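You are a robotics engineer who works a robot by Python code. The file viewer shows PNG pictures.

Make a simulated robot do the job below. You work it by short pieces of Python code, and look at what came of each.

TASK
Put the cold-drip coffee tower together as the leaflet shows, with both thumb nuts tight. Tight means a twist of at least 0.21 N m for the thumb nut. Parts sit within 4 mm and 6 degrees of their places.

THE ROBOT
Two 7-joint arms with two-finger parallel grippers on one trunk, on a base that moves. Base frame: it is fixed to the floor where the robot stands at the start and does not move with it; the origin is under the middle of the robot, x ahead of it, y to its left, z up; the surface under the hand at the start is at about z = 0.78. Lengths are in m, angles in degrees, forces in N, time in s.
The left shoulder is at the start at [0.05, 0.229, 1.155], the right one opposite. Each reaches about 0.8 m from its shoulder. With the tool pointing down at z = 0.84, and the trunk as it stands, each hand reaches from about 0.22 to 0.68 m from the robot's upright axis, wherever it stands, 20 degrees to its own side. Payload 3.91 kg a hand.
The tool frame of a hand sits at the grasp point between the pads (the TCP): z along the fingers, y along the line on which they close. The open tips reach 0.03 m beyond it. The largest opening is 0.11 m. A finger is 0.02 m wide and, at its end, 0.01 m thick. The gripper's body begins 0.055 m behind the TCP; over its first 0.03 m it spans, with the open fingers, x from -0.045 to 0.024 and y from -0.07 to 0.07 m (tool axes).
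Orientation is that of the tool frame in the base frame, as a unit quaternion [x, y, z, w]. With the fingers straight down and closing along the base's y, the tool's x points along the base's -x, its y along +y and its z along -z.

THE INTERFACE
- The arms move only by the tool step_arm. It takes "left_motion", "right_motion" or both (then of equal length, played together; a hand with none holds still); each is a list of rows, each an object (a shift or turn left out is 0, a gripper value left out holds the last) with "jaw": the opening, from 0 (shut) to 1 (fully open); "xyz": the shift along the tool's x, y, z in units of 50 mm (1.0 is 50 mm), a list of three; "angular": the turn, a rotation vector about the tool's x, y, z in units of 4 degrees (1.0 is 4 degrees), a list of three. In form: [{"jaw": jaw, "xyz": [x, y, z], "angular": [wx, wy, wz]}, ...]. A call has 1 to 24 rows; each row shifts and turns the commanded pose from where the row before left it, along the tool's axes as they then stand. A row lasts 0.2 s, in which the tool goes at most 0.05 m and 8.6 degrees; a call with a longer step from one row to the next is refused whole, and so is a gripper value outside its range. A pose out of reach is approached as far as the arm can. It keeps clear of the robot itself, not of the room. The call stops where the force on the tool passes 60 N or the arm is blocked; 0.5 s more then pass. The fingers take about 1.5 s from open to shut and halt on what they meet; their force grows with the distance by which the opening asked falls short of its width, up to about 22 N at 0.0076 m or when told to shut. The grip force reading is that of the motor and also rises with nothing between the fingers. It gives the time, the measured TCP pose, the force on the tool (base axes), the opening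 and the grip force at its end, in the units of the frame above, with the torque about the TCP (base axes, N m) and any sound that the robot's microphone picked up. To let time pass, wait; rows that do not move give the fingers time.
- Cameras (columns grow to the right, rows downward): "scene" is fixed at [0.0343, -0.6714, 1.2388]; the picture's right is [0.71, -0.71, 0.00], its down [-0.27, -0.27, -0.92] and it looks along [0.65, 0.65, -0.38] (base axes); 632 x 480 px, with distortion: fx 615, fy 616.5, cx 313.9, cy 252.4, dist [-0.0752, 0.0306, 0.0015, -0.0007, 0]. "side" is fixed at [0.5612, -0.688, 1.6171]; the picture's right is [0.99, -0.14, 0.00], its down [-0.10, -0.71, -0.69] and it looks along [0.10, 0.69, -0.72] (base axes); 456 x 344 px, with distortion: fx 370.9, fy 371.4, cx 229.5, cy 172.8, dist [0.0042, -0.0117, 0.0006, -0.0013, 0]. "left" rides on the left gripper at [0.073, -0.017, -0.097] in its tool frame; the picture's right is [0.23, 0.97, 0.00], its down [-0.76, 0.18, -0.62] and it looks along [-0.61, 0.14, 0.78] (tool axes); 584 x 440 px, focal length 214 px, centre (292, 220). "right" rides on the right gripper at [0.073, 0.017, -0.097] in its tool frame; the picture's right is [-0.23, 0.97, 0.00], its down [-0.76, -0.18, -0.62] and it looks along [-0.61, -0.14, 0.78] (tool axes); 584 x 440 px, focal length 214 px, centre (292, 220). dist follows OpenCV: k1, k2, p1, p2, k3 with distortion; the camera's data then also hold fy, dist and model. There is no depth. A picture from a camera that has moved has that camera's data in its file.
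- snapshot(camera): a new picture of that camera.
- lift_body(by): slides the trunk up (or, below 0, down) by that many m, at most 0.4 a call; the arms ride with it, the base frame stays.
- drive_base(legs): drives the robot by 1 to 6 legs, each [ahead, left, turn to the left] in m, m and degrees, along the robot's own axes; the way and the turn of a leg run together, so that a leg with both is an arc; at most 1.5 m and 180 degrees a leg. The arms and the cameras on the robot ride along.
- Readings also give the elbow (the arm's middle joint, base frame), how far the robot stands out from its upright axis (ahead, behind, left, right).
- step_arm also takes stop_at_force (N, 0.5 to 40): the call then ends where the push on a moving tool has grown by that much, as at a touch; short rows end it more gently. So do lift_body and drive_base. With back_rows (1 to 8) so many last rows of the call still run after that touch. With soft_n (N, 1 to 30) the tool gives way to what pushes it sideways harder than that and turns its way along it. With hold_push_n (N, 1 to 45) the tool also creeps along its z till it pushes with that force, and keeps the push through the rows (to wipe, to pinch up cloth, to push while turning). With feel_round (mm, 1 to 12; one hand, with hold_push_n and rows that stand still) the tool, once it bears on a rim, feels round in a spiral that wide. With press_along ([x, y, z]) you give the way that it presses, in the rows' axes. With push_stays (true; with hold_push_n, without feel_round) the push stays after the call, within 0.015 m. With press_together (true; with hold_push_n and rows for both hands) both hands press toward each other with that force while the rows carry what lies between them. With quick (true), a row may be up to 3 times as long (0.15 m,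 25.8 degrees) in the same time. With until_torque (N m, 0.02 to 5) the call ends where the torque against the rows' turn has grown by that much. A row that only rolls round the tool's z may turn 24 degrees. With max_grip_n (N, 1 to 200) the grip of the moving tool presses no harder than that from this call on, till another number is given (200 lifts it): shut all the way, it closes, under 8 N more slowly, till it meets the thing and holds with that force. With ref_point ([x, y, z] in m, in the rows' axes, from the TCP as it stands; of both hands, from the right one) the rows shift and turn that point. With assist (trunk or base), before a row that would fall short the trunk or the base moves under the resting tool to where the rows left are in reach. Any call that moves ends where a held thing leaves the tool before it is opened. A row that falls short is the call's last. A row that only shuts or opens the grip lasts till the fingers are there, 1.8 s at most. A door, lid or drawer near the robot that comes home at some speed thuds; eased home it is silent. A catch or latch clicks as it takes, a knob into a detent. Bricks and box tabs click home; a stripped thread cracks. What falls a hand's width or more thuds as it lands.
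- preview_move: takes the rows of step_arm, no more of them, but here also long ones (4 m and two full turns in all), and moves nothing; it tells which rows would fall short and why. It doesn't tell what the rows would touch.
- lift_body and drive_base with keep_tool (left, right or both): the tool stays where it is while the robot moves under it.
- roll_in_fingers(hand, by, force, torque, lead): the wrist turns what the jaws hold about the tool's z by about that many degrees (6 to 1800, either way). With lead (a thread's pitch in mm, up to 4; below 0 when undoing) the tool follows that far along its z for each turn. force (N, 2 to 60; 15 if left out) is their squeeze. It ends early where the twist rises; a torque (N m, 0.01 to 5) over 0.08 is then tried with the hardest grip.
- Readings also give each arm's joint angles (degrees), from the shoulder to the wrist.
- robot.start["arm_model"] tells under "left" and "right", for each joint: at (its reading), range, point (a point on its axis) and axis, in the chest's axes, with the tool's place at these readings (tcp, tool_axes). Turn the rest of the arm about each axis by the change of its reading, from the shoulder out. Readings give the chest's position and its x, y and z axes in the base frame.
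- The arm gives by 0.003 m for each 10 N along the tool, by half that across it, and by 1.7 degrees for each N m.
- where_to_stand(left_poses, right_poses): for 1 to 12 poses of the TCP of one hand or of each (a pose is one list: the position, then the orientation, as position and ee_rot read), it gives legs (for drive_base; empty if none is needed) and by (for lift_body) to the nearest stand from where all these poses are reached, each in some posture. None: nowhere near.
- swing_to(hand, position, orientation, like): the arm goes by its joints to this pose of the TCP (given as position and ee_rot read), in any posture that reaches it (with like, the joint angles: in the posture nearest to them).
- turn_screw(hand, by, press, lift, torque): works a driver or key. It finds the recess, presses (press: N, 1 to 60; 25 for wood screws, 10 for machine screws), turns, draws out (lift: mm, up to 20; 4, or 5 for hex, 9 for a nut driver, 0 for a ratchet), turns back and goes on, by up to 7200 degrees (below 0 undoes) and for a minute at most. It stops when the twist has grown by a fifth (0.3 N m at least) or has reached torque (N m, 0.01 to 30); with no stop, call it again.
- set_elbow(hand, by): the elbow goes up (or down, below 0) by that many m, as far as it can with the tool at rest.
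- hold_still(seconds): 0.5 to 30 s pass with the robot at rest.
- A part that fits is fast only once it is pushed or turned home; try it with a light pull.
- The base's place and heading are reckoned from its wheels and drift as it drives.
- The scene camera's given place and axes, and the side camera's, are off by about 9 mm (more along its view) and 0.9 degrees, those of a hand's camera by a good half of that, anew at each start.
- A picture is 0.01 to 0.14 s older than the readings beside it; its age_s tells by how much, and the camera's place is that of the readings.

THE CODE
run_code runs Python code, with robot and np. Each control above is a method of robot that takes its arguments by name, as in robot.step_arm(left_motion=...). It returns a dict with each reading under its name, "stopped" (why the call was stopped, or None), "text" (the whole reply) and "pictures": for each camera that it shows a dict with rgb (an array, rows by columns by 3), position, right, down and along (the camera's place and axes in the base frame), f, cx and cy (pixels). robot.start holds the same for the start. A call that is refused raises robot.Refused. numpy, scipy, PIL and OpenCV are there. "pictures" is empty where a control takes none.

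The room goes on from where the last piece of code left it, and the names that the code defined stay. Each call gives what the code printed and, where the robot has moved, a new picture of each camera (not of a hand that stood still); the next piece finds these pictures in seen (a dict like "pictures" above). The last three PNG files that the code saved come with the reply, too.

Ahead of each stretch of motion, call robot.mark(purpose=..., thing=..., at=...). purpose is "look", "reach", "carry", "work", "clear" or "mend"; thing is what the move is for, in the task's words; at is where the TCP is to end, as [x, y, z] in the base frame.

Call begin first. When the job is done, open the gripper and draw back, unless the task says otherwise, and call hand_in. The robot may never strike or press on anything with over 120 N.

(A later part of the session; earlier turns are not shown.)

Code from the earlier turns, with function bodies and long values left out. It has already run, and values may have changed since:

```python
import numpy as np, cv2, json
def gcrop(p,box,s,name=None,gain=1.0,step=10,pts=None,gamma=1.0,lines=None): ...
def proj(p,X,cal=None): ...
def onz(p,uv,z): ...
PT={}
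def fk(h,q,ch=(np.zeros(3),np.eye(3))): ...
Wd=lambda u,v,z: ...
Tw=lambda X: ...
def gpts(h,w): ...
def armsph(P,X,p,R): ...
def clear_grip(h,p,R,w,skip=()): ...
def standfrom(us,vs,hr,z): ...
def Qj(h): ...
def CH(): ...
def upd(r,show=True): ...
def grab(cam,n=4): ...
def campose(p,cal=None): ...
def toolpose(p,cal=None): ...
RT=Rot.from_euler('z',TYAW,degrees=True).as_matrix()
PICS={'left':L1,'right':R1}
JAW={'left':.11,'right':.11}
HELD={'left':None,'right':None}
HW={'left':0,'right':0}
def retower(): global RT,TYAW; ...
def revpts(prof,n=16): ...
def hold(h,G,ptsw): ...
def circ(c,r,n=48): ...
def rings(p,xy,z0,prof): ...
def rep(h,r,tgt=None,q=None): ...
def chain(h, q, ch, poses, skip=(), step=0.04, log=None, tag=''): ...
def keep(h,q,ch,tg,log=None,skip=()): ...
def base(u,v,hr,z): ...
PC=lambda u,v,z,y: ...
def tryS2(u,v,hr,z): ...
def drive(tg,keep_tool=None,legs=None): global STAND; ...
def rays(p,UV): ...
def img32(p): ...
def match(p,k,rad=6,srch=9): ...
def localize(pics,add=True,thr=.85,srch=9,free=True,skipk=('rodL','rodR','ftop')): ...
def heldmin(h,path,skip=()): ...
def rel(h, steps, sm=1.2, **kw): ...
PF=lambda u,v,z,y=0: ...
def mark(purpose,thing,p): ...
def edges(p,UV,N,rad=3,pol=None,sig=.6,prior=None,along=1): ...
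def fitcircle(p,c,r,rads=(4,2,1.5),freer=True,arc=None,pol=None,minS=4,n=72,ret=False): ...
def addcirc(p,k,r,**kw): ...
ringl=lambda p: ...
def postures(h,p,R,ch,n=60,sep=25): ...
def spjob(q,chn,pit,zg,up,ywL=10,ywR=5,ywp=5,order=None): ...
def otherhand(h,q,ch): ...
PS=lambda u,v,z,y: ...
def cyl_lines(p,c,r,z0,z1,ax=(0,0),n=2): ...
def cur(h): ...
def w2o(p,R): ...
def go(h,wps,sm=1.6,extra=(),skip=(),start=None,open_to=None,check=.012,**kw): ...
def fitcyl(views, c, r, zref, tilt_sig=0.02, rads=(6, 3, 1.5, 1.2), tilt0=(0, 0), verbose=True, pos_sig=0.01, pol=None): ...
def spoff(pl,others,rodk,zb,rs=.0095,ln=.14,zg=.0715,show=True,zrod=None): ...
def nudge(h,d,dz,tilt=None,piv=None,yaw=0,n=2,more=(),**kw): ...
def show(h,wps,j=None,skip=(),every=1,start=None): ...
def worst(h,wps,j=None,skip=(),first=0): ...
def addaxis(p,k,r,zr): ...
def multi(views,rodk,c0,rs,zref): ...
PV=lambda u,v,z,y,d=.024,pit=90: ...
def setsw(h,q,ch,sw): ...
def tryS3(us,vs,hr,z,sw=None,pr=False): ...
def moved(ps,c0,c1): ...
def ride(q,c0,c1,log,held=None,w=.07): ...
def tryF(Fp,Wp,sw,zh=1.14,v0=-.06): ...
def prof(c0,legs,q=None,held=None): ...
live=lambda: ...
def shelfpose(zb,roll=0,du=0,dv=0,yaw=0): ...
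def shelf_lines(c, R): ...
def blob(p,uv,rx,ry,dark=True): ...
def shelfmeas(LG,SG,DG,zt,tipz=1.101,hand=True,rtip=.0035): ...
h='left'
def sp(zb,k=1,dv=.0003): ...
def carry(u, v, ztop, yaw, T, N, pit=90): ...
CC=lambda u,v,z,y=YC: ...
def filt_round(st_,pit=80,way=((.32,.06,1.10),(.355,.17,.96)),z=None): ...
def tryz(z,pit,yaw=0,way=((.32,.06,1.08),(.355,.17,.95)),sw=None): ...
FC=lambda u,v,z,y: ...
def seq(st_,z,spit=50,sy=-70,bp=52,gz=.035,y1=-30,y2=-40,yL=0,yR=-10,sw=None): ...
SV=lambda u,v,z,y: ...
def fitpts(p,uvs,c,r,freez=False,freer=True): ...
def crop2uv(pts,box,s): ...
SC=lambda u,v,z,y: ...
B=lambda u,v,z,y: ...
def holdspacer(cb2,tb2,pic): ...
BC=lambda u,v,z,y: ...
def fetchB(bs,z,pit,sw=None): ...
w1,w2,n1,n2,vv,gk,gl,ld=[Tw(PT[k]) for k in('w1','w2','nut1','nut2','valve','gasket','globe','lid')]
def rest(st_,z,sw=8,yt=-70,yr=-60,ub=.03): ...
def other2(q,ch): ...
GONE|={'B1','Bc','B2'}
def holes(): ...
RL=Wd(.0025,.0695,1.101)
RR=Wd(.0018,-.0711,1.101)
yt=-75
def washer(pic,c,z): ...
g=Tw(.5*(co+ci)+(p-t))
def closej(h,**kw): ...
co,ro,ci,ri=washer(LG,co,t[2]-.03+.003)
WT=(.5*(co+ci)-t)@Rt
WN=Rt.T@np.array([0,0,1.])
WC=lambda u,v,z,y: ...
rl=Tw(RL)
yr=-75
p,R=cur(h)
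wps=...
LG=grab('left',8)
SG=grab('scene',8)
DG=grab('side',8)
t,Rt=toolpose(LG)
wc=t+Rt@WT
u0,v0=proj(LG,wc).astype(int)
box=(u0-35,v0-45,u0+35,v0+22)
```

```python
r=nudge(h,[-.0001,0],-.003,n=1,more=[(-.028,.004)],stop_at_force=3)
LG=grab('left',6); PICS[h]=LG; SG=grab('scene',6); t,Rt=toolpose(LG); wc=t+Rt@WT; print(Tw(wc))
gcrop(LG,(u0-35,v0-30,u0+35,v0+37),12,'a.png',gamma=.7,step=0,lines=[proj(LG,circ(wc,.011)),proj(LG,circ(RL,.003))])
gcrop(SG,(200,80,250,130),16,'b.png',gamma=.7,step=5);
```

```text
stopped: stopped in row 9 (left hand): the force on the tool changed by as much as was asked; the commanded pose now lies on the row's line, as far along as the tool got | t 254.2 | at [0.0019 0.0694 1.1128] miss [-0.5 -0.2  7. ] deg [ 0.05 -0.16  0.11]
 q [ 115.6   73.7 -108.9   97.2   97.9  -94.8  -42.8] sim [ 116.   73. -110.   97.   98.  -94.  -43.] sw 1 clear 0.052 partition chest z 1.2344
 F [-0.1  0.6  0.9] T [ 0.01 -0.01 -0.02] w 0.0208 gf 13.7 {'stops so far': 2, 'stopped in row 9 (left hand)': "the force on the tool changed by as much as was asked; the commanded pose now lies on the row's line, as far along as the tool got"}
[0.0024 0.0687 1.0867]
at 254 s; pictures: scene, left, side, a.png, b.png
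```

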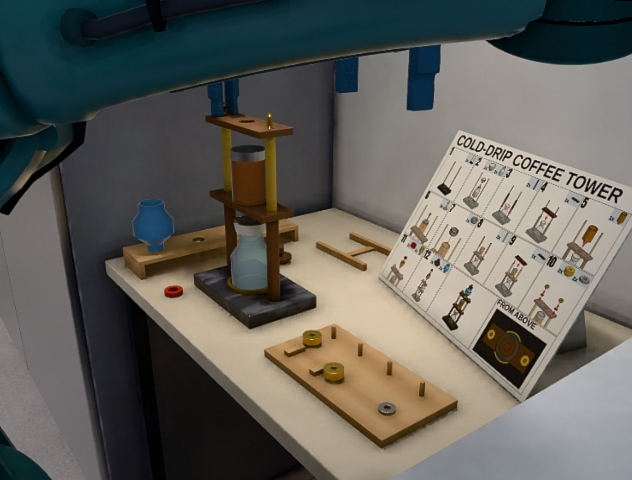

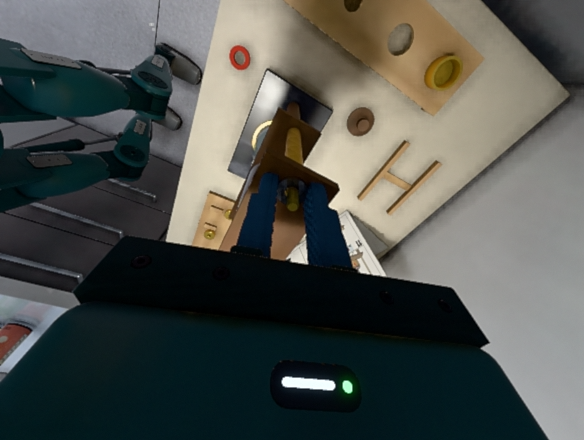

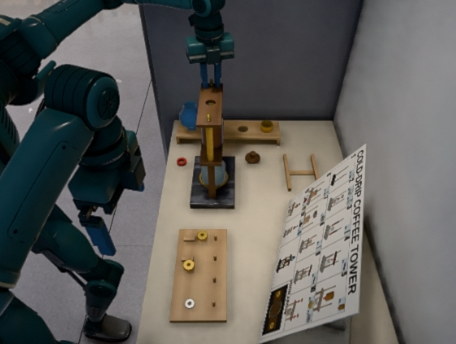

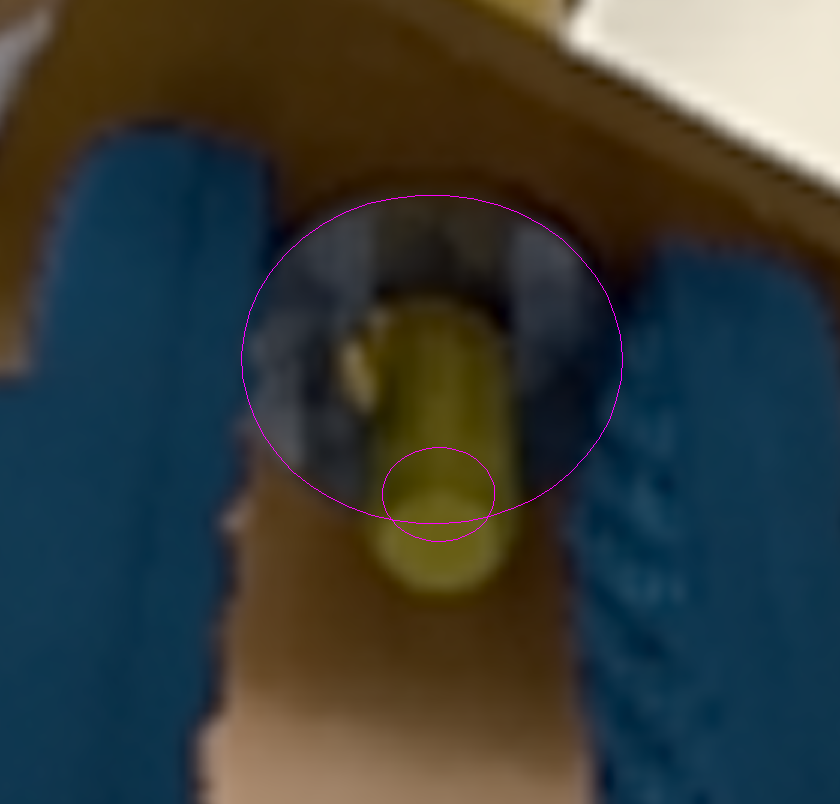

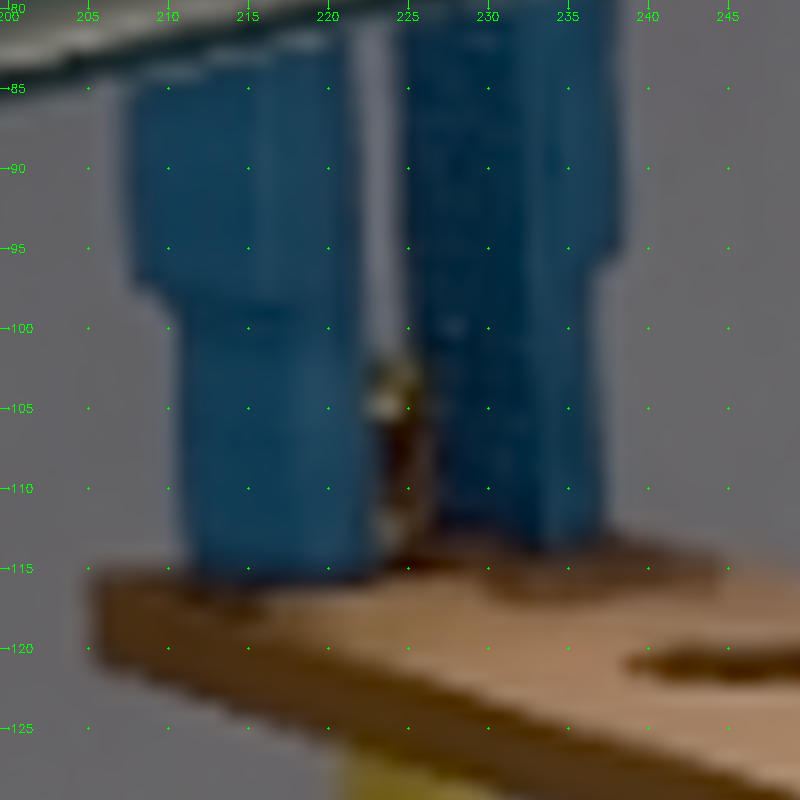

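```python
ctL=onz(LG,np.array(crop2uv([(443,543)],(u0-35,v0-30),12)[0]),1.104); print('tip at 1.104',Tw(ctL))
WLZ=Tw(wc)[2]
p,R=cur(h)
wps=[(p+[0,0,.028],R,None,.02),(*PV(0,.03,1.13,yt,.03),None,.04),(*PV(0,-.08,1.13,yt,.03),None,.045),(*PV(-.018,-.175,1.11,yt,.03),None,.045),(*PV(-.035,-.255,.95,yt,.03),.038,.045),(*PV(w2[0],w2[1]+.04,.845,yt,.03),.038,.04),(*PV(w2[0]-.001,w2[1],.818,yt,.03),.038,.022)]
w=worst(h,wps,j=.034,first=3)
if w['fing']>.012 and w['body']>.015 and w['other']>.035 and w['joint']>9 and w['arm']>.025:
    mark('reach','washer',PV(w2[0],w2[1],.7925,yt,.03)[0])
    r=go(h,wps,open_to=.034)
    LG=grab('left',6); PICS[h]=LG; SG=grab('scene',6); DG=grab('side',4)
    co,ro,ci,ri=washer(LG,PT['w2'],.7955)
    u0,v0=proj(LG,co).astype(int); box=(u0-25,v0-25,u0+25,v0+25)
    gcrop(LG,box,12,'a.png',gamma=.9,step=0,lines=[proj(LG,circ(co,ro)),proj(LG,circ(ci,ri))])
    gcrop(SG,(200,90,300,145),10,'b.png',gamma=.7,step=10)
```

```text
tip at 1.104 [0.0032 0.0687 1.104 ]
19 rows {'arm': (0.05, 'shelfB', 18), 'body': (0.072, 'rodL', 1), 'joint': (15.705, 'j6', 3), 'ik': (-0.0, '', 19), 'other': (0.048, '', 14), 'fing': (0.027, 'tray', 19)} end q [  80    0 -114   67   89  -64    4]
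stopped: None | t 258.8 | at [-0.038  -0.387   0.8461] miss [-0.3  0.9 -1.9] deg [ 0.04 -0.22 -0.1 ]
 q [  78.6    0.4 -113.1   67.3   87.7  -64.5    4. ] sim [  80.   -0. -114.   67.   89.  -64.    4.] sw 13 clear 0.049 shelfB chest z 1.2365
 F [0.1 0.2 0.1] T [ 0.01 -0.02 -0.01] w 0.0378 gf 0.1 {'stops so far': 2}
  circle [-0.0363 -0.39    0.7955] moved mm [ 0.3 -2.1] r 0.0110 inl 72/72
  circle [-0.0363 -0.39    0.7955] moved mm [ 0. -0.] r 0.0042 inl 72/72
at 259 s; pictures: scene, left, side, a.png, b.png
```

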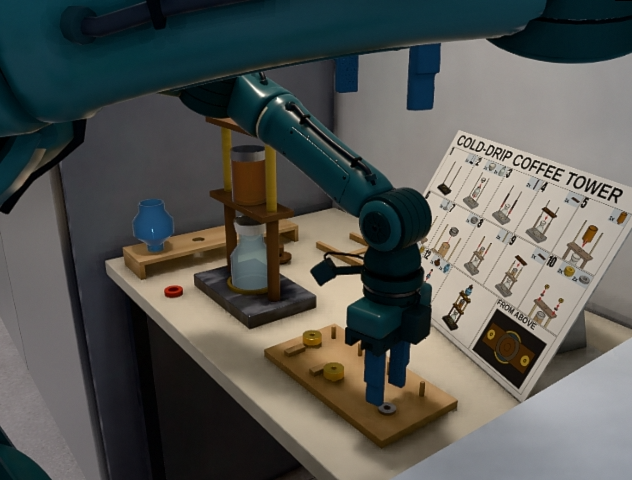

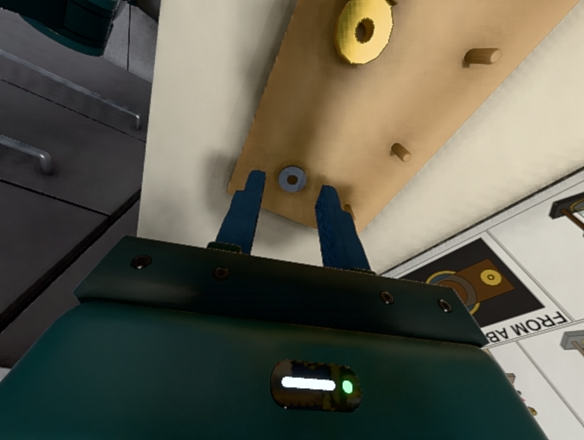

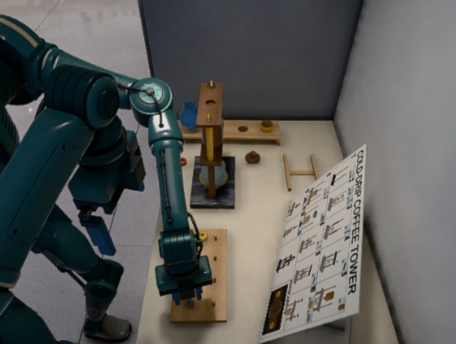

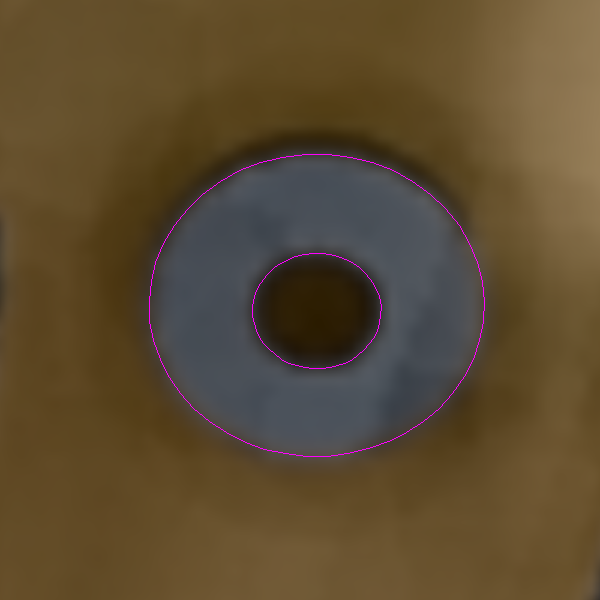

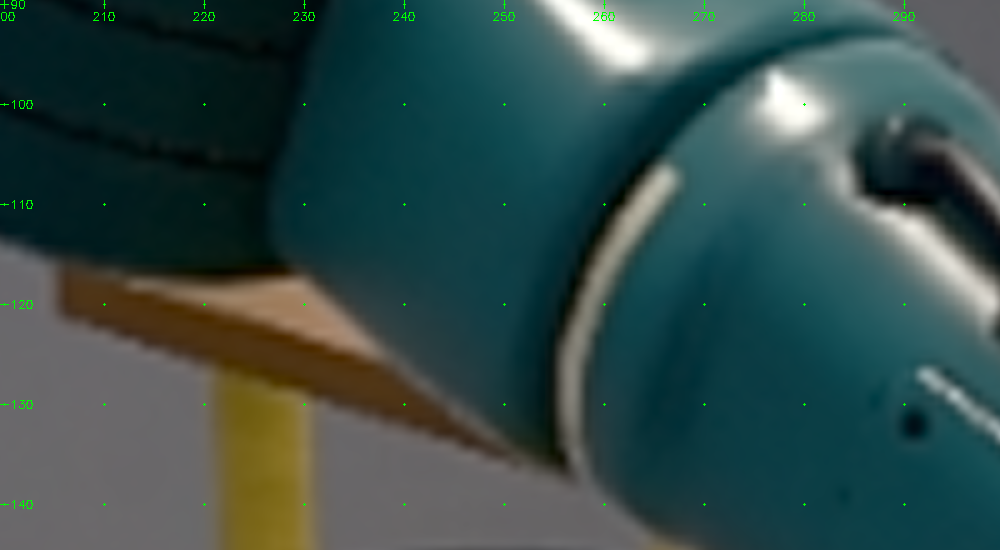

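```python
t,Rt=toolpose(LG); p,R=cur(h); print('pic-cur',np.round((t-p)@RT*1000,2))
g=Tw(.5*(co+ci)+(p-t))
wps=[(*PV(g[0],g[1],.801,yt,.03),.033,.005),(*PV(g[0],g[1],.787,yt,.03),.033,.003)]
r=go(h,wps,sm=1.0,stop_at_force=2.5)
print('tips',Tw(cur(h)[0])[2]-.03)
LG=grab('left',6); PICS[h]=LG; t,Rt=toolpose(LG)
co,ro,ci,ri=washer(LG,co,t[2]-.03+.003); T0=(co-t)@Rt; print('tool',np.round(T0*1000,2))
if r['stopped'] and np.hypot(*T0[:2])<.0025 and t[2]-.03<.794:
    r=closej(h,max_grip_n=15)
    LG=grab('left',6); PICS[h]=LG; t,Rt=toolpose(LG)
    co,ro,ci,ri=washer(LG,co,t[2]-.03+.003); WT=(.5*(co+ci)-t)@Rt; WN=Rt.T@np.array([0,0,1.]); print('tool',np.round(WT*1000,2),WN)
    HELD[h]=(revpts([(.011,0),(.011,-.003)])+co-t)@Rt; GONE.add('w2')
    rr_=Tw(RR)+[.0003,-.0003,0]; p,R=cur(h)
    wps=[(p+[0,0,.025],R,None,.015),(*WC(-.035,-.33,.865,yt),None,.04),(*WC(-.03,-.255,.96,yt),None,.045),(*WC(-.015,-.165,1.11,yt),None,.045),(*WC(rr_[0],rr_[1]-.015,1.128,yr),None,.04),(*WC(rr_[0],rr_[1],1.1115,yr),None,.012)]
    w=worst(h,wps,first=2)
    if abs(HW[h]-.0208)<.001 and w['other']>.035 and w['arm']>.025:
        mark('carry','washer',WC(rr_[0],rr_[1],1.0865,yr)[0])
        r=go(h,wps)
        LG=grab('left',8); PICS[h]=LG; SG=grab('scene',8); DG=grab('side',8); t,Rt=toolpose(LG); wc=t+Rt@WT; print(Tw(wc))
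        u0,v0=proj(LG,wc).astype(int); box=(u0-35,v0-45,u0+35,v0+22)
        gcrop(LG,box,12,'a.png',gamma=.7,step=0,lines=[proj(LG,circ(wc,.011)),proj(LG,circ(wc,.0044)),proj(LG,circ(np.r_[wc[:2],1.104],.003)),proj(LG,circ(np.r_[wc[:2],1.083],.004))])
        gcrop(SG,(245,90,295,140),16,'b.png',gamma=.7,step=5);
        gcrop(DG,(188,90,228,135),18,'c.png',gamma=.7,step=5);
```

```text
pic-cur [ 0.1  -0.54 -1.54]
stopped: stopped in row 9 (left hand): the force on the tool changed by as much as was asked; the commanded pose now lies on the row's line, as far along as the tool got | t 261.1 | at [-0.0378 -0.3892  0.8218] miss [-1.4  0.2  4.8] deg [-0.02 -0.1  -0.16]
 q [  76.5   -1.5 -114.9   63.2   88.1  -62.3    2.4] sim [  75.   -2. -114.   61.   87.  -62.    1.] sw 14 clear 0.049 shelfB chest z 1.232
 F [-0.3  0.4  1.2] T [0.01 0.   0.03] w 0.033 gf 0.1 {'stops so far': 2, 'stopped in row 9 (left hand)': "the force on the tool changed by as much as was asked; the commanded pose now lies on the row's line, as far along as the tool got"}
tips 0.7917506230724101
  circle [-0.0368 -0.389   0.7952] moved mm [-0.4  1. ] r 0.0111 inl 72/72
  circle [-0.0367 -0.389   0.7952] moved mm [ 0. -0.] r 0.0043 inl 72/72
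tool [-0.14  0.47 27.  ]
stopped: None | t 261.9 | at [-0.0379 -0.3892  0.8218]
 q [  76.5   -1.4 -114.9   63.3   88.1  -62.3    2.4] sim None sw 14 clear 0.048 shelfB chest z 1.2321
 F [0.1 0.1 0.3] T [-0.03 -0.    0.01] w 0.0209 gf 12.7 {'left_mean force': [-0.55, -0.01, 0.12], 'right_mean force': [0.39, -0.08, 0.32], 'stops so far': 2}
  circle [-0.0376 -0.3893  0.7953] moved mm [-0.8 -0.3] r 0.0111 inl 44/72
  circle [-0.0377 -0.3892  0.7953] moved mm [-0.1  0.1] r 0.0044 inl 72/72
tool [-0.18 -0.39 27.  ] [-0.0005  0.0013 -1.    ]
16 rows {'arm': (0.048, 'shelfB', 1), 'body': (0.08, 'shelfB', 8), 'joint': (21.288, 'j6', 14), 'ik': (-0.0, '', 16), 'other': (0.051, '', 6), 'fing': (0.008, 'rodR', 16), 'held': (0.008, 'rodR', 16)} end q [ 115   56 -106  101  105  -93  -23]
stopped: None | t 265.4 | at [ 0.0036 -0.0709  1.1364] miss [ 1.2  0.2 -2.1] deg [ 0.05 -0.02 -0.14]
 q [ 114.4   56.1 -105.1  100.8  104.   -92.8  -22.6] sim [ 115.   56. -106.  101.  105.  -93.  -23.] sw 7 clear 0.108 partition chest z 1.2339
 F [-0.3 -0.7 -0.3] T [ 0.01 -0.04  0.03] w 0.0208 gf 13.3 {'stops so far': 2}
[ 0.0038 -0.0716  1.1091]
at 265 s; pictures: scene, left, side, a.png, b.png, c.png
```

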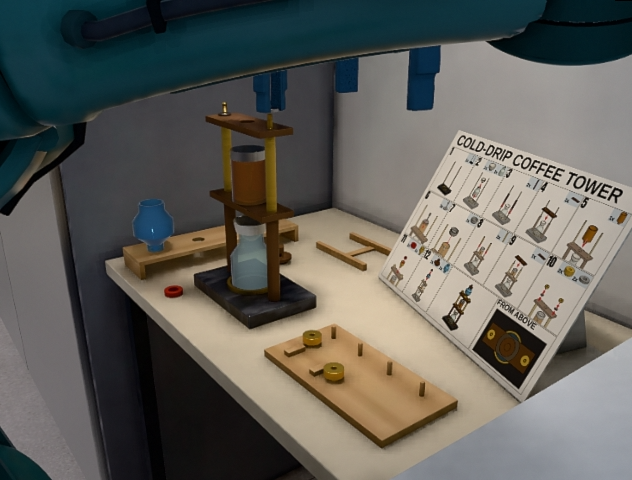

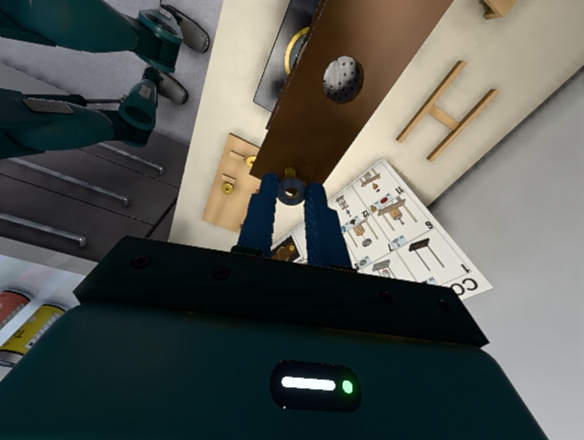

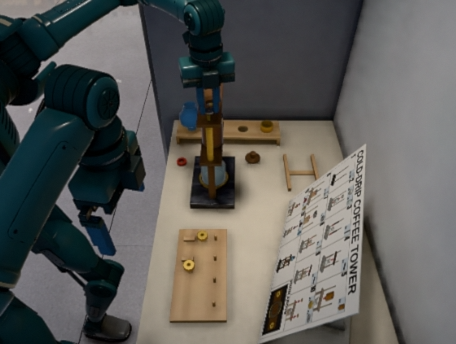

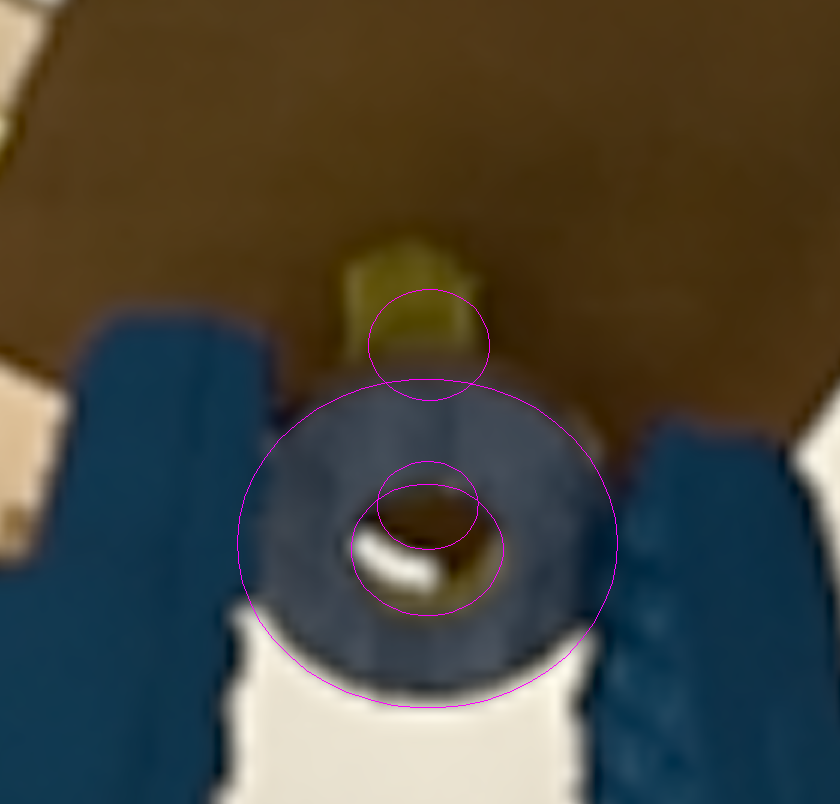

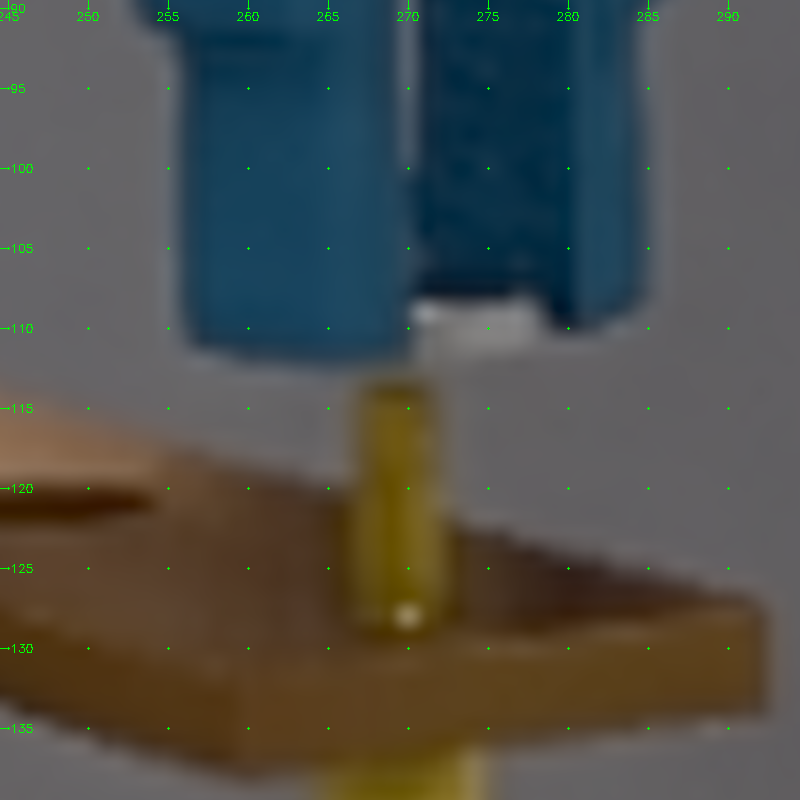

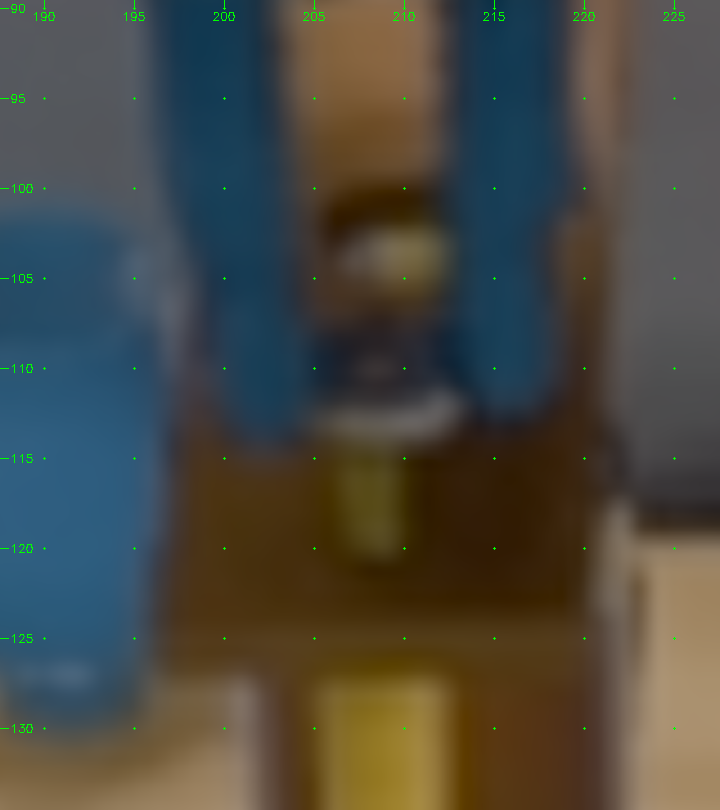

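```python
r=nudge(h,[-.001,.0009],-.0015,n=1)
LG=grab('left',8); PICS[h]=LG; SG=grab('scene',8); DG=grab('side',8); t,Rt=toolpose(LG); wc=t+Rt@WT; print(Tw(wc))
gcrop(LG,box,12,'a.png',gamma=.7,step=0,lines=[proj(LG,circ(wc,.011)),proj(LG,circ(wc,.0044)),proj(LG,circ(np.r_[wc[:2],1.1024],.003)),proj(LG,circ(np.r_[wc[:2],1.0814],.004))])
gcrop(SG,(245,90,295,140),16,'b.png',gamma=.7,step=5);
gcrop(DG,(188,90,228,135),18,'c.png',gamma=.7,step=5);
```

```text
stopped: None | t 266.1 | at [ 0.0015 -0.0704  1.136 ] miss [-0.3 -0.2 -0.3] deg [-0.02 -0.05 -0.05]
 q [ 114.4   56.6 -105.1  101.4  103.9  -92.8  -22.4] sim [ 114.   57. -105.  101.  104.  -93.  -22.] sw 7 clear 0.106 partition chest z 1.2339
 F [-0.1 -0.1 -0.6] T [0.04 0.01 0.  ] w 0.0208 gf 13.1 {'stops so far': 2}
[ 0.0012 -0.0705  1.1093]
at 266 s; pictures: scene, side, a.png, b.png, c.png
```

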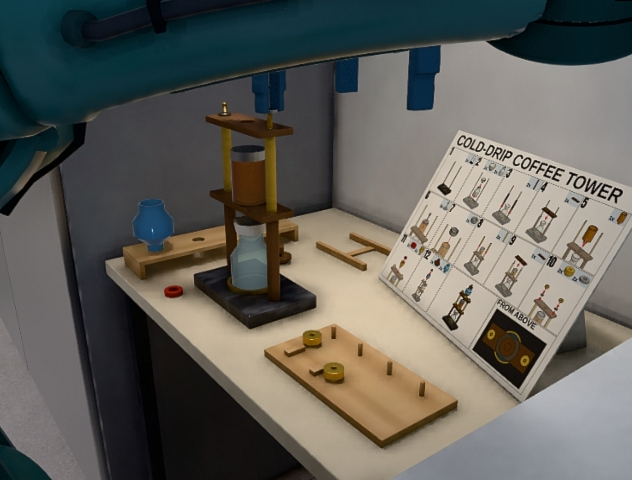

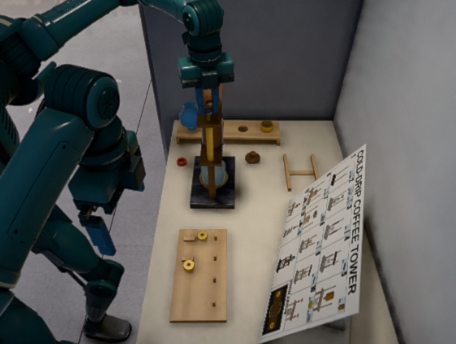

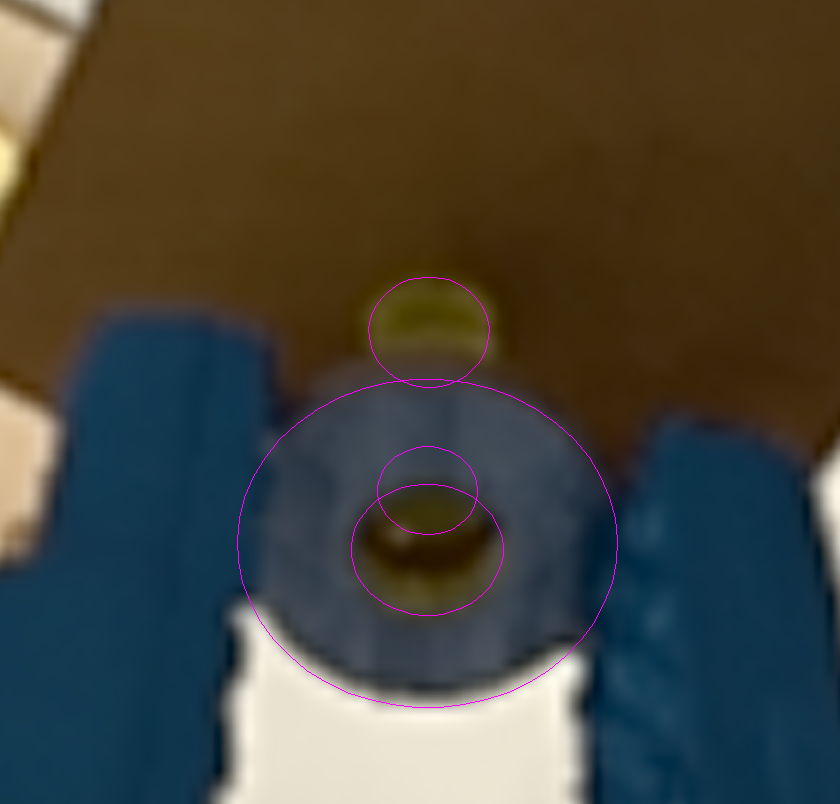

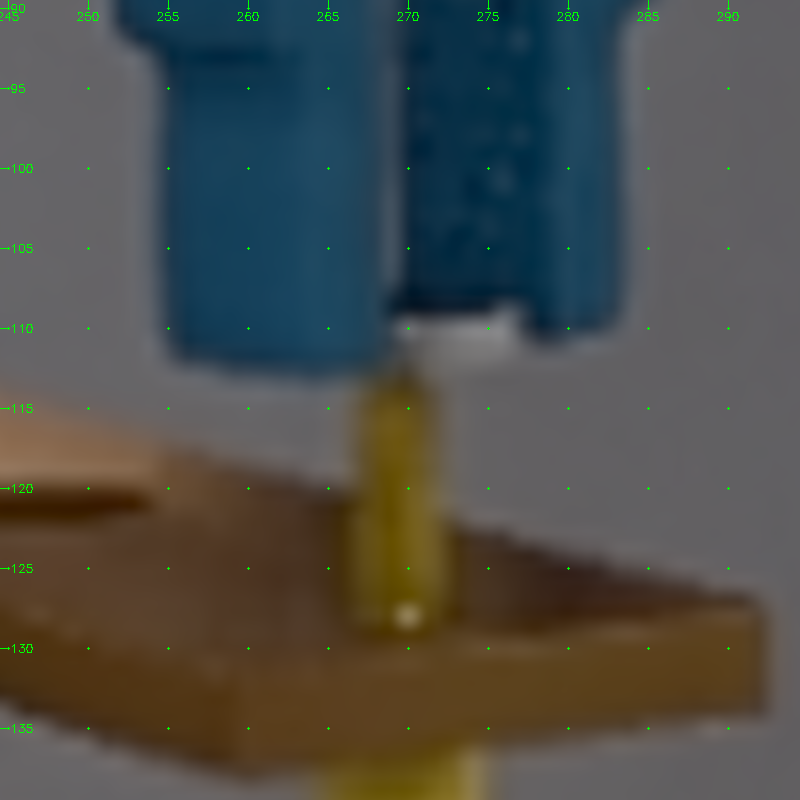

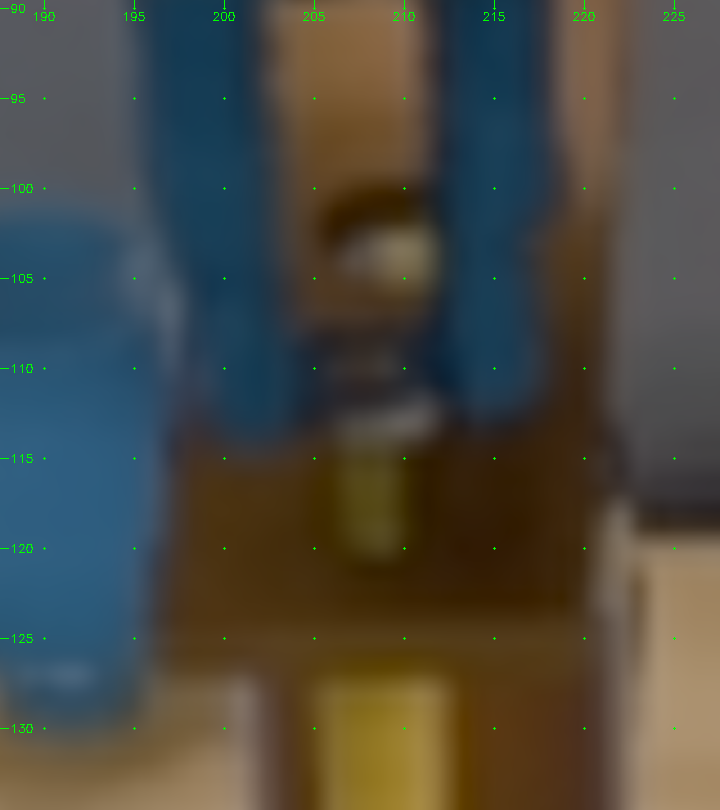

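```python
r=nudge(h,[0,-.0003],-.003,n=1,more=[(-.026,.004)],stop_at_force=3)
LG=grab('left',6); PICS[h]=LG; SG=grab('scene',6); t,Rt=toolpose(LG); wc=t+Rt@WT; print(Tw(wc))
bx=(u0-35,v0-30,u0+35,v0+37)
gcrop(LG,bx,12,'a.png',gamma=.7,step=0,lines=[proj(LG,circ(wc,.011)),proj(LG,circ(np.r_[wc[:2],wc[2]+.018],.003))])
gcrop(SG,(205,90,295,140),11,'b.png',gamma=.7,step=5);
ch=CH(); q0=Qj(h)
for y in(-90,-75,-45,-10):
  for sw in(None,12,20):
    log=[]; q,*_=chain(h,q0,ch,[PV(0,-.07,1.125,yt,.03),PV(-.02,-.17,1.11,y,.03)])
    if sw: q=setsw(h,q,ch,sw)
    q,*_=chain(h,q,ch,[PV(n1[0],n1[1]-.01,.95,y,.03),PV(n1[0],n1[1],.796,y,.03)],log=log)
    print(y,sw,log,np.round(q).astype(int),clear_grip(h,*PV(n1[0],n1[1],.796,y,.03),.04,skip=('nut1','tray')))
```

```text
stopped: stopped in row 9 (left hand): the force on the tool changed by as much as was asked; the commanded pose now lies on the row's line, as far along as the tool got | t 268.4 | at [ 0.002  -0.0707  1.113 ] miss [ 0.3 -0.2  5.8] deg [ 0.08 -0.   -0.05]
 q [ 111.7   57.1 -105.7  102.6  101.8  -90.2  -21.9] sim [ 112.   57. -107.  103.  102.  -89.  -22.] sw 7 clear 0.093 rodR chest z 1.2339
 F [-0.1  0.5  0.3] T [-0.04  0.    0.01] w 0.0196 gf 11.8 {'stops so far': 2, 'stopped in row 9 (left hand)': "the force on the tool changed by as much as was asked; the commanded pose now lies on the row's line, as far along as the tool got"}
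[ 0.0017 -0.0707  1.0867]
-90 None ['[-8 shel|28 j6|sw18]'] [  80   29 -117   88   81  -58  -17] [(0.0216, 'shelfA'), (0.0155, 'table')]
-90 12 ['[-8 shel|27 j3|sw20]'] [  81   29 -119   88   82  -57  -17] [(0.0216, 'shelfA'), (0.0155, 'table')]
-90 20 ['[-3 shel|19 j3|sw28]'] [  87   26 -128   88   88  -51  -17] [(0.0216, 'shelfA'), (0.0155, 'table')]
-75 None ['[-8 shel|28 j6|sw18]'] [  80   29 -118   88   82  -58   -2] [(0.0379, 'shelfA'), (0.0155, 'table')]
-75 12 ['[-8 shel|27 j3|sw20]'] [  81   29 -119   88   82  -57   -2] [(0.0379, 'shelfA'), (0.0155, 'table')]
-75 20 ['[-2 shel|18 j3|sw29]'] [  87   25 -128   88   89  -50   -2] [(0.0379, 'shelfA'), (0.0155, 'table')]
-45 None ['[-8 shel|27 j3|sw20]'] [  82   29 -119   88   83  -57   28] [(0.0646, 'shelfA'), (0.0155, 'table')]
-45 12 ['[-8 shel|27 j3|sw20]'] [  82   29 -119   88   83  -57   28] [(0.0646, 'shelfA'), (0.0155, 'table')]
-45 20 ['[-2 shel|18 j3|sw29]'] [  87   25 -128   88   89  -50   28] [(0.0646, 'shelfA'), (0.0155, 'table')]
-10 None ['[-7 shel|25 j3|sw22]'] [  83   28 -122   88   84  -55   63] [(0.0616, 'shelfA'), (0.0155, 'table')]
-10 12 ['[-8 shel|27 j3|sw20]'] [  82   29 -119   88   82  -57   63] [(0.0616, 'shelfA'), (0.0155, 'table')]
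-10 20 ['[-2 shel|18 j3|sw29]'] [  87   25 -128   88   89  -50   63] [(0.0616, 'shelfA'), (0.0155, 'table')]
at 268 s; pictures: scene, left, side, a.png, b.png
```

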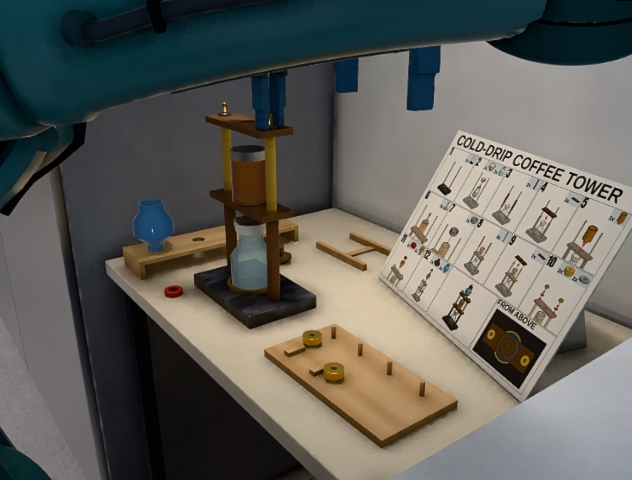

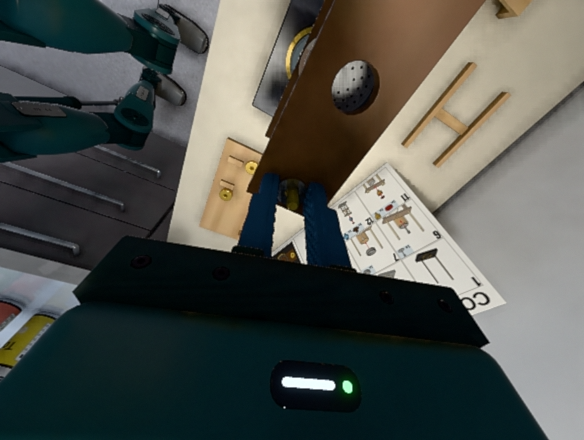

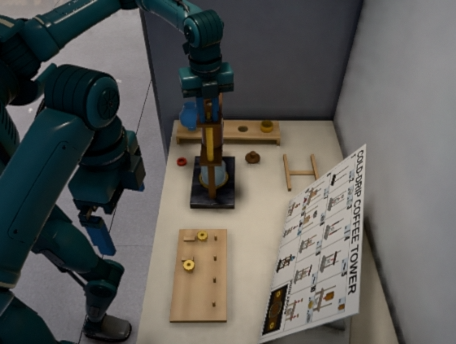

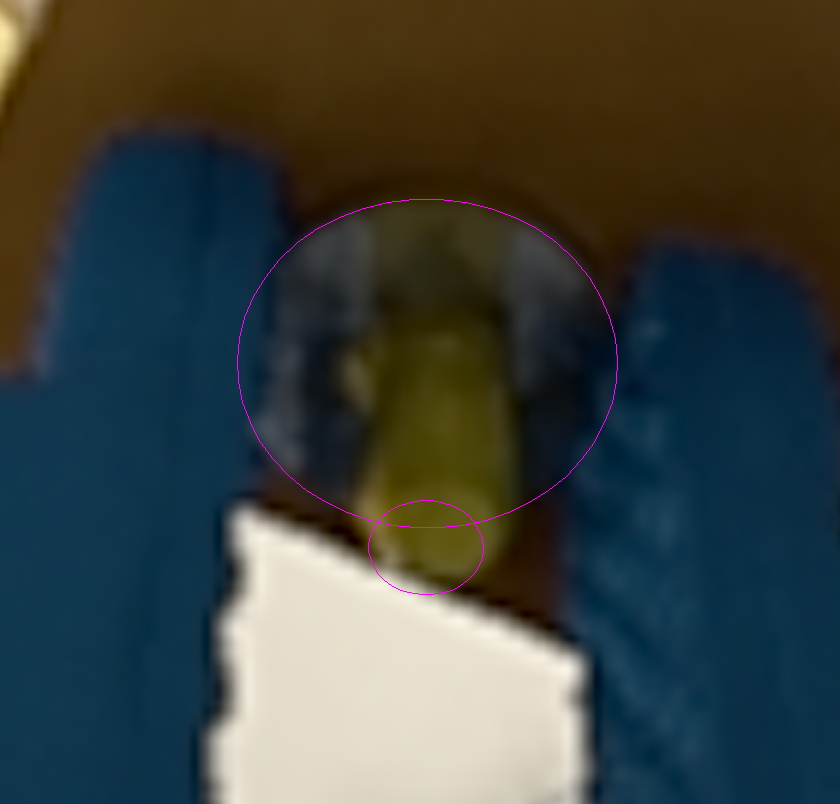

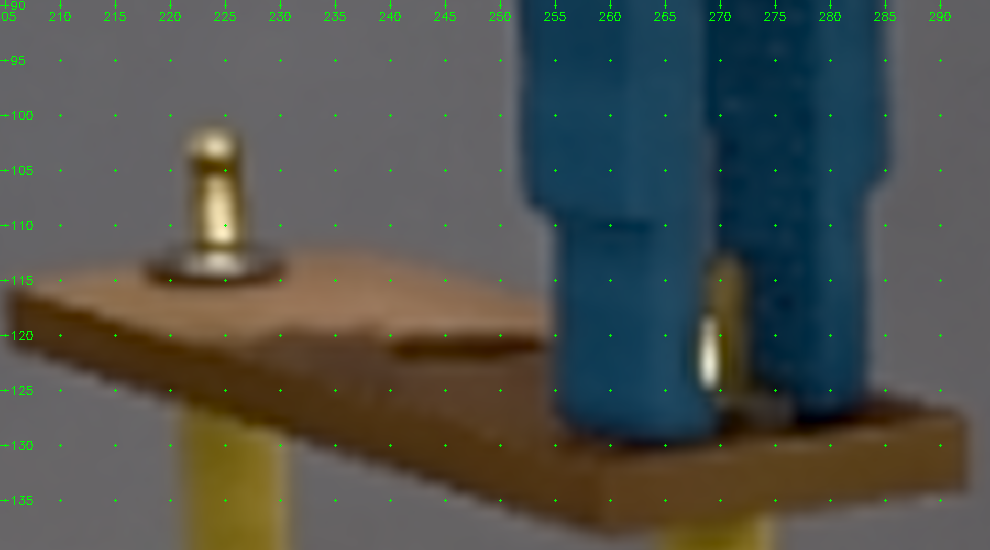

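```python
ch=CH(); q0=Qj(h); zc=ch[0][2]
def nuts(st_,y=-45):
    W=standfrom(*st_,zc); log=[]
    q,*_=chain(h,q0,ch,[PV(0,-.07,1.13,-60,.03)]); ride(q,ch,W,log); log=[log[0][4:].replace("'","").replace(' ','')]
    pr=Tw(fk(h,q,W)[0])
    for P,v in((n1,.07),(n2,-.07)):
        q,*_=chain(h,q,W,[PV(P[0],P[1],.95,y,.03),PV(P[0],P[1],.796,y,.03)],log=log,tag='n'); o=other2(q,W)
        q,*_=chain(h,q,W,[PV(P[0],P[1],.95,y,.03),PV(-.01,-.17,1.12,y,.03),PV(0,v,1.135,y,.03),PV(0,v,1.09,y,.03)],log=log,tag='r'); qr=q.copy()
        q,*_=chain(h,q,W,[PV(0,v,1.135,y,.03),PV(-.01,-.17,1.12,y,.03)])
        log.append('o%d %s'%(o*1000,np.round(qr).astype(int)))
    print(st_,'base',np.round(Tw(W[0])[:2],3),'ride tcp',np.round(pr[:2],2),' '.join(log))
for st_ in[(-.42,-.14,-4),(-.42,-.17,-2),(-.44,-.15,0),(-.45,-.12,0),(-.41,-.19,0),(-.43,-.17,-8)]: nuts(st_)
```

```text
(-0.42, -0.14, -4) base [-0.486 -0.365] ride tcp [-0.02 -0.11] {arm:(108,parti),hand:(29,rodR),cam:(169,),r:(155,self)} n[11 shel|23 j6|sw20] r[17 shel|13 j6|sw1] o216 [ 115   71 -109   85   97  -96  -28] n[46 shel|26 j6|sw18] r[58 shel|17 j6|sw6] o154 [ 114   60 -107   97  102  -92   -5]
(-0.42, -0.17, -2) base [-0.478 -0.397] ride tcp [-0.02 -0.13] {arm:(108,parti),hand:(30,rodR),cam:(151,),r:(155,self)} n[17 shel|24 j6|sw20] r[22 shel|13 j6|sw1] o228 [ 114   70 -109   81   97  -96  -33] n[52 shel|26 j6|sw18] r[64 shel|17 j6|sw5] o165 [ 114   61 -108   96  101  -92  -10]
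(-0.44, -0.15, 0) base [-0.49  -0.379] ride tcp [-0.04 -0.09] {arm:(108,parti),hand:(28,rodR),cam:(170,),r:(155,self)} n[19 shel|23 j6|sw19] r[24 shel|15 j6|sw4] o204 [ 112   64 -108   79   99  -94  -32] n[58 shel|27 j6|sw18] r[68 shel|18 j6|sw8] o145 [ 112   54 -107   92  103  -91   -9]
(-0.45, -0.12, 0) base [-0.5   -0.349] ride tcp [-0.05 -0.06] {arm:(108,parti),hand:(31,rodR),cam:(194,),r:(155,self)} n[18 shel|23 j6|sw19] r[21 shel|16 j6|sw5] o184 [ 111   61 -107   80  100  -93  -27] n[59 shel|27 j6|sw17] r[68 shel|19 j6|sw9] o131 [ 111   49 -106   90  103  -90   -6]
(-0.41, -0.19, 0) base [-0.46  -0.419] ride tcp [-0.01 -0.13] {arm:(108,parti),hand:(31,rodR),cam:(147,),r:(155,self)} n[18 shel|24 j6|sw20] r[24 shel|13 j6|sw1] o233 [ 114   71 -109   81   97  -96  -36] n[51 shel|26 j6|sw18] r[64 shel|16 j6|sw5] o170 [ 114   63 -108   97  101  -92  -12]
(-0.43, -0.17, -8) base [-0.511 -0.39 ] ride tcp [-0.02 -0.17] {arm:(108,parti),hand:(31,rodR),cam:(118,),r:(155,self)} n[20 shel|24 j6|sw21] r[25 shel|11 j6|sw0] o264 [ 116   74 -109   78   96  -97  -34] n[58 shel|25 j6|sw19] r[68 shel|15 j6|sw4] o192 [ 115   66 -109   93  100  -93  -11]
at 268 s; pictures: none, as the robot has not moved
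```

```python
def occl(W,X):
    pr,Rr,Pr,Xr=fk('right',Qj('right'),W); S=armsph(Pr,Xr,pr,Rr); G_=np.vstack(gpts('right',.11))[::3]@Rr.T+pr; S=np.vstack([S,np.c_[G_,0*G_[:,0]]])
    o=campose(SG)[0]; d=X-o; L=np.linalg.norm(d); d/=L; s=np.clip((S[:,:3]-o)@d,.02,L); return ((np.linalg.norm(o+s[:,None]*d-S[:,:3],axis=1)-S[:,3])/s*L).min()
print('now',[round(occl(ch,Wd(0,v,1.11)),3) for v in(.07,-.07)])
for st_ in[(-.46,-.15,0),(-.47,-.13,0),(-.46,-.14,-9),(-.48,-.12,-9),(-.48,-.14,4),(-.49,-.10,0),(-.45,-.17,6)]:
    nuts(st_); print('    view',[round(occl(standfrom(*st_,zc),Wd(0,v,1.11)),3) for v in(.07,-.07)],'right hand',np.round(Tw(fk('right',Qj('right'),standfrom(*st_,zc))[0]),2))
```

```text
now [np.float64(-0.041), np.float64(0.0)]
(-0.46, -0.15, 0) base [-0.51  -0.379] ride tcp [-0.06 -0.09] {arm:(108,parti),hand:(28,rodR),cam:(162,),r:(155,self)} n[26 shel|23 j6|sw19] r[29 shel|15 j6|sw5] o207 [ 111   60 -108   73  100  -93  -34] n[70 shel|26 j6|sw18] r[77 shel|19 j6|sw8] o146 [ 111   51 -106   86  103  -91  -12]
    view [np.float64(-0.122), np.float64(-0.084)] right hand [-0.1  -0.46  1.2 ]
(-0.47, -0.13, 0) base [-0.52  -0.359] ride tcp [-0.07 -0.07] {arm:(108,parti),hand:(29,rodR),cam:(176,),r:(155,self)} n[27 shel|23 j6|sw19] r[29 shel|16 j6|sw6] o195 [ 110   57 -107   72  100  -93  -31] n[72 shel|27 j6|sw17] r[78 shel|19 j6|sw9] o138 [ 110   47 -106   84  103  -90  -10]
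    view [np.float64(-0.093), np.float64(-0.034)] right hand [-0.11 -0.44  1.2 ]
(-0.46, -0.14, -9) base [-0.545 -0.358] ride tcp [-0.05 -0.15] {arm:(108,parti),hand:(28,rodR),cam:(122,),r:(155,self)} n[24 shel|24 j6|sw21] r[28 shel|13 j6|sw2] o254 [ 114   69 -109   74   97  -95  -32] n[69 shel|25 j6|sw19] r[76 shel|17 j6|sw6] o183 [ 112   59 -108   87  101  -92  -10]
    view [np.float64(-0.116), np.float64(-0.053)] right hand [-0.16 -0.5   1.2 ]
(-0.48, -0.12, -9) base [-0.565 -0.338] ride tcp [-0.07 -0.13] {arm:(108,parti),hand:(28,rodR),cam:(128,),r:(155,self)} n[29 shel|23 j6|sw20] r[31 shel|15 j6|sw4] o246 [ 112   64 -109   70   99  -94  -31] n[78 shel|26 j6|sw19] r[82 shel|18 j6|sw8] o178 [ 111   54 -108   81  102  -91  -10]
    view [np.float64(-0.088), np.float64(-0.064)] right hand [-0.18 -0.48  1.2 ]
(-0.48, -0.14, 4) base [-0.514 -0.372] ride tcp [-0.08 -0.05] {arm:(108,parti),hand:(32,rodR),cam:(182,),r:(155,self)} n[32 shel|23 j6|sw18] r[34 shel|17 j6|sw7] o182 [ 108   52 -106   68  101  -92  -35] n[80 shel|27 j6|sw17] r[84 shel|19 j6|sw10] o129 [ 109   43 -105   81  104  -90  -13]
    view [np.float64(-0.094), np.float64(-0.067)] right hand [-0.1  -0.43  1.2 ]
(-0.49, -0.1, 0) base [-0.54  -0.329] ride tcp [-0.09 -0.04] {arm:(108,parti),hand:(33,rodR),cam:(197,),r:(155,self)} n[30 shel|23 j6|sw18] r[31 shel|17 j6|sw7] o182 [ 109   52 -107   69  101  -92  -29] n[81 shel|27 j6|sw17] r[84 shel|20 j6|sw10] o127 [ 108   41 -105   79  104  -90   -9]
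    view [np.float64(-0.056), np.float64(-0.028)] right hand [-0.13 -0.41  1.2 ]
(-0.45, -0.17, 6) base [-0.476 -0.403] ride tcp [-0.06 -0.07] {arm:(108,parti),hand:(30,rodR),cam:(170,),r:(155,self)} n[26 shel|23 j6|sw18] r[30 shel|16 j6|sw6] o186 [ 110   57 -107   73  100  -93  -36] n[68 shel|27 j6|sw17] r[75 shel|19 j6|sw9] o134 [ 110   49 -106   88  103  -90  -13]
    view [np.float64(-0.129), np.float64(-0.106)] right hand [-0.06 -0.44  1.2 ]
at 268 s; pictures: none, as the robot has not moved
```

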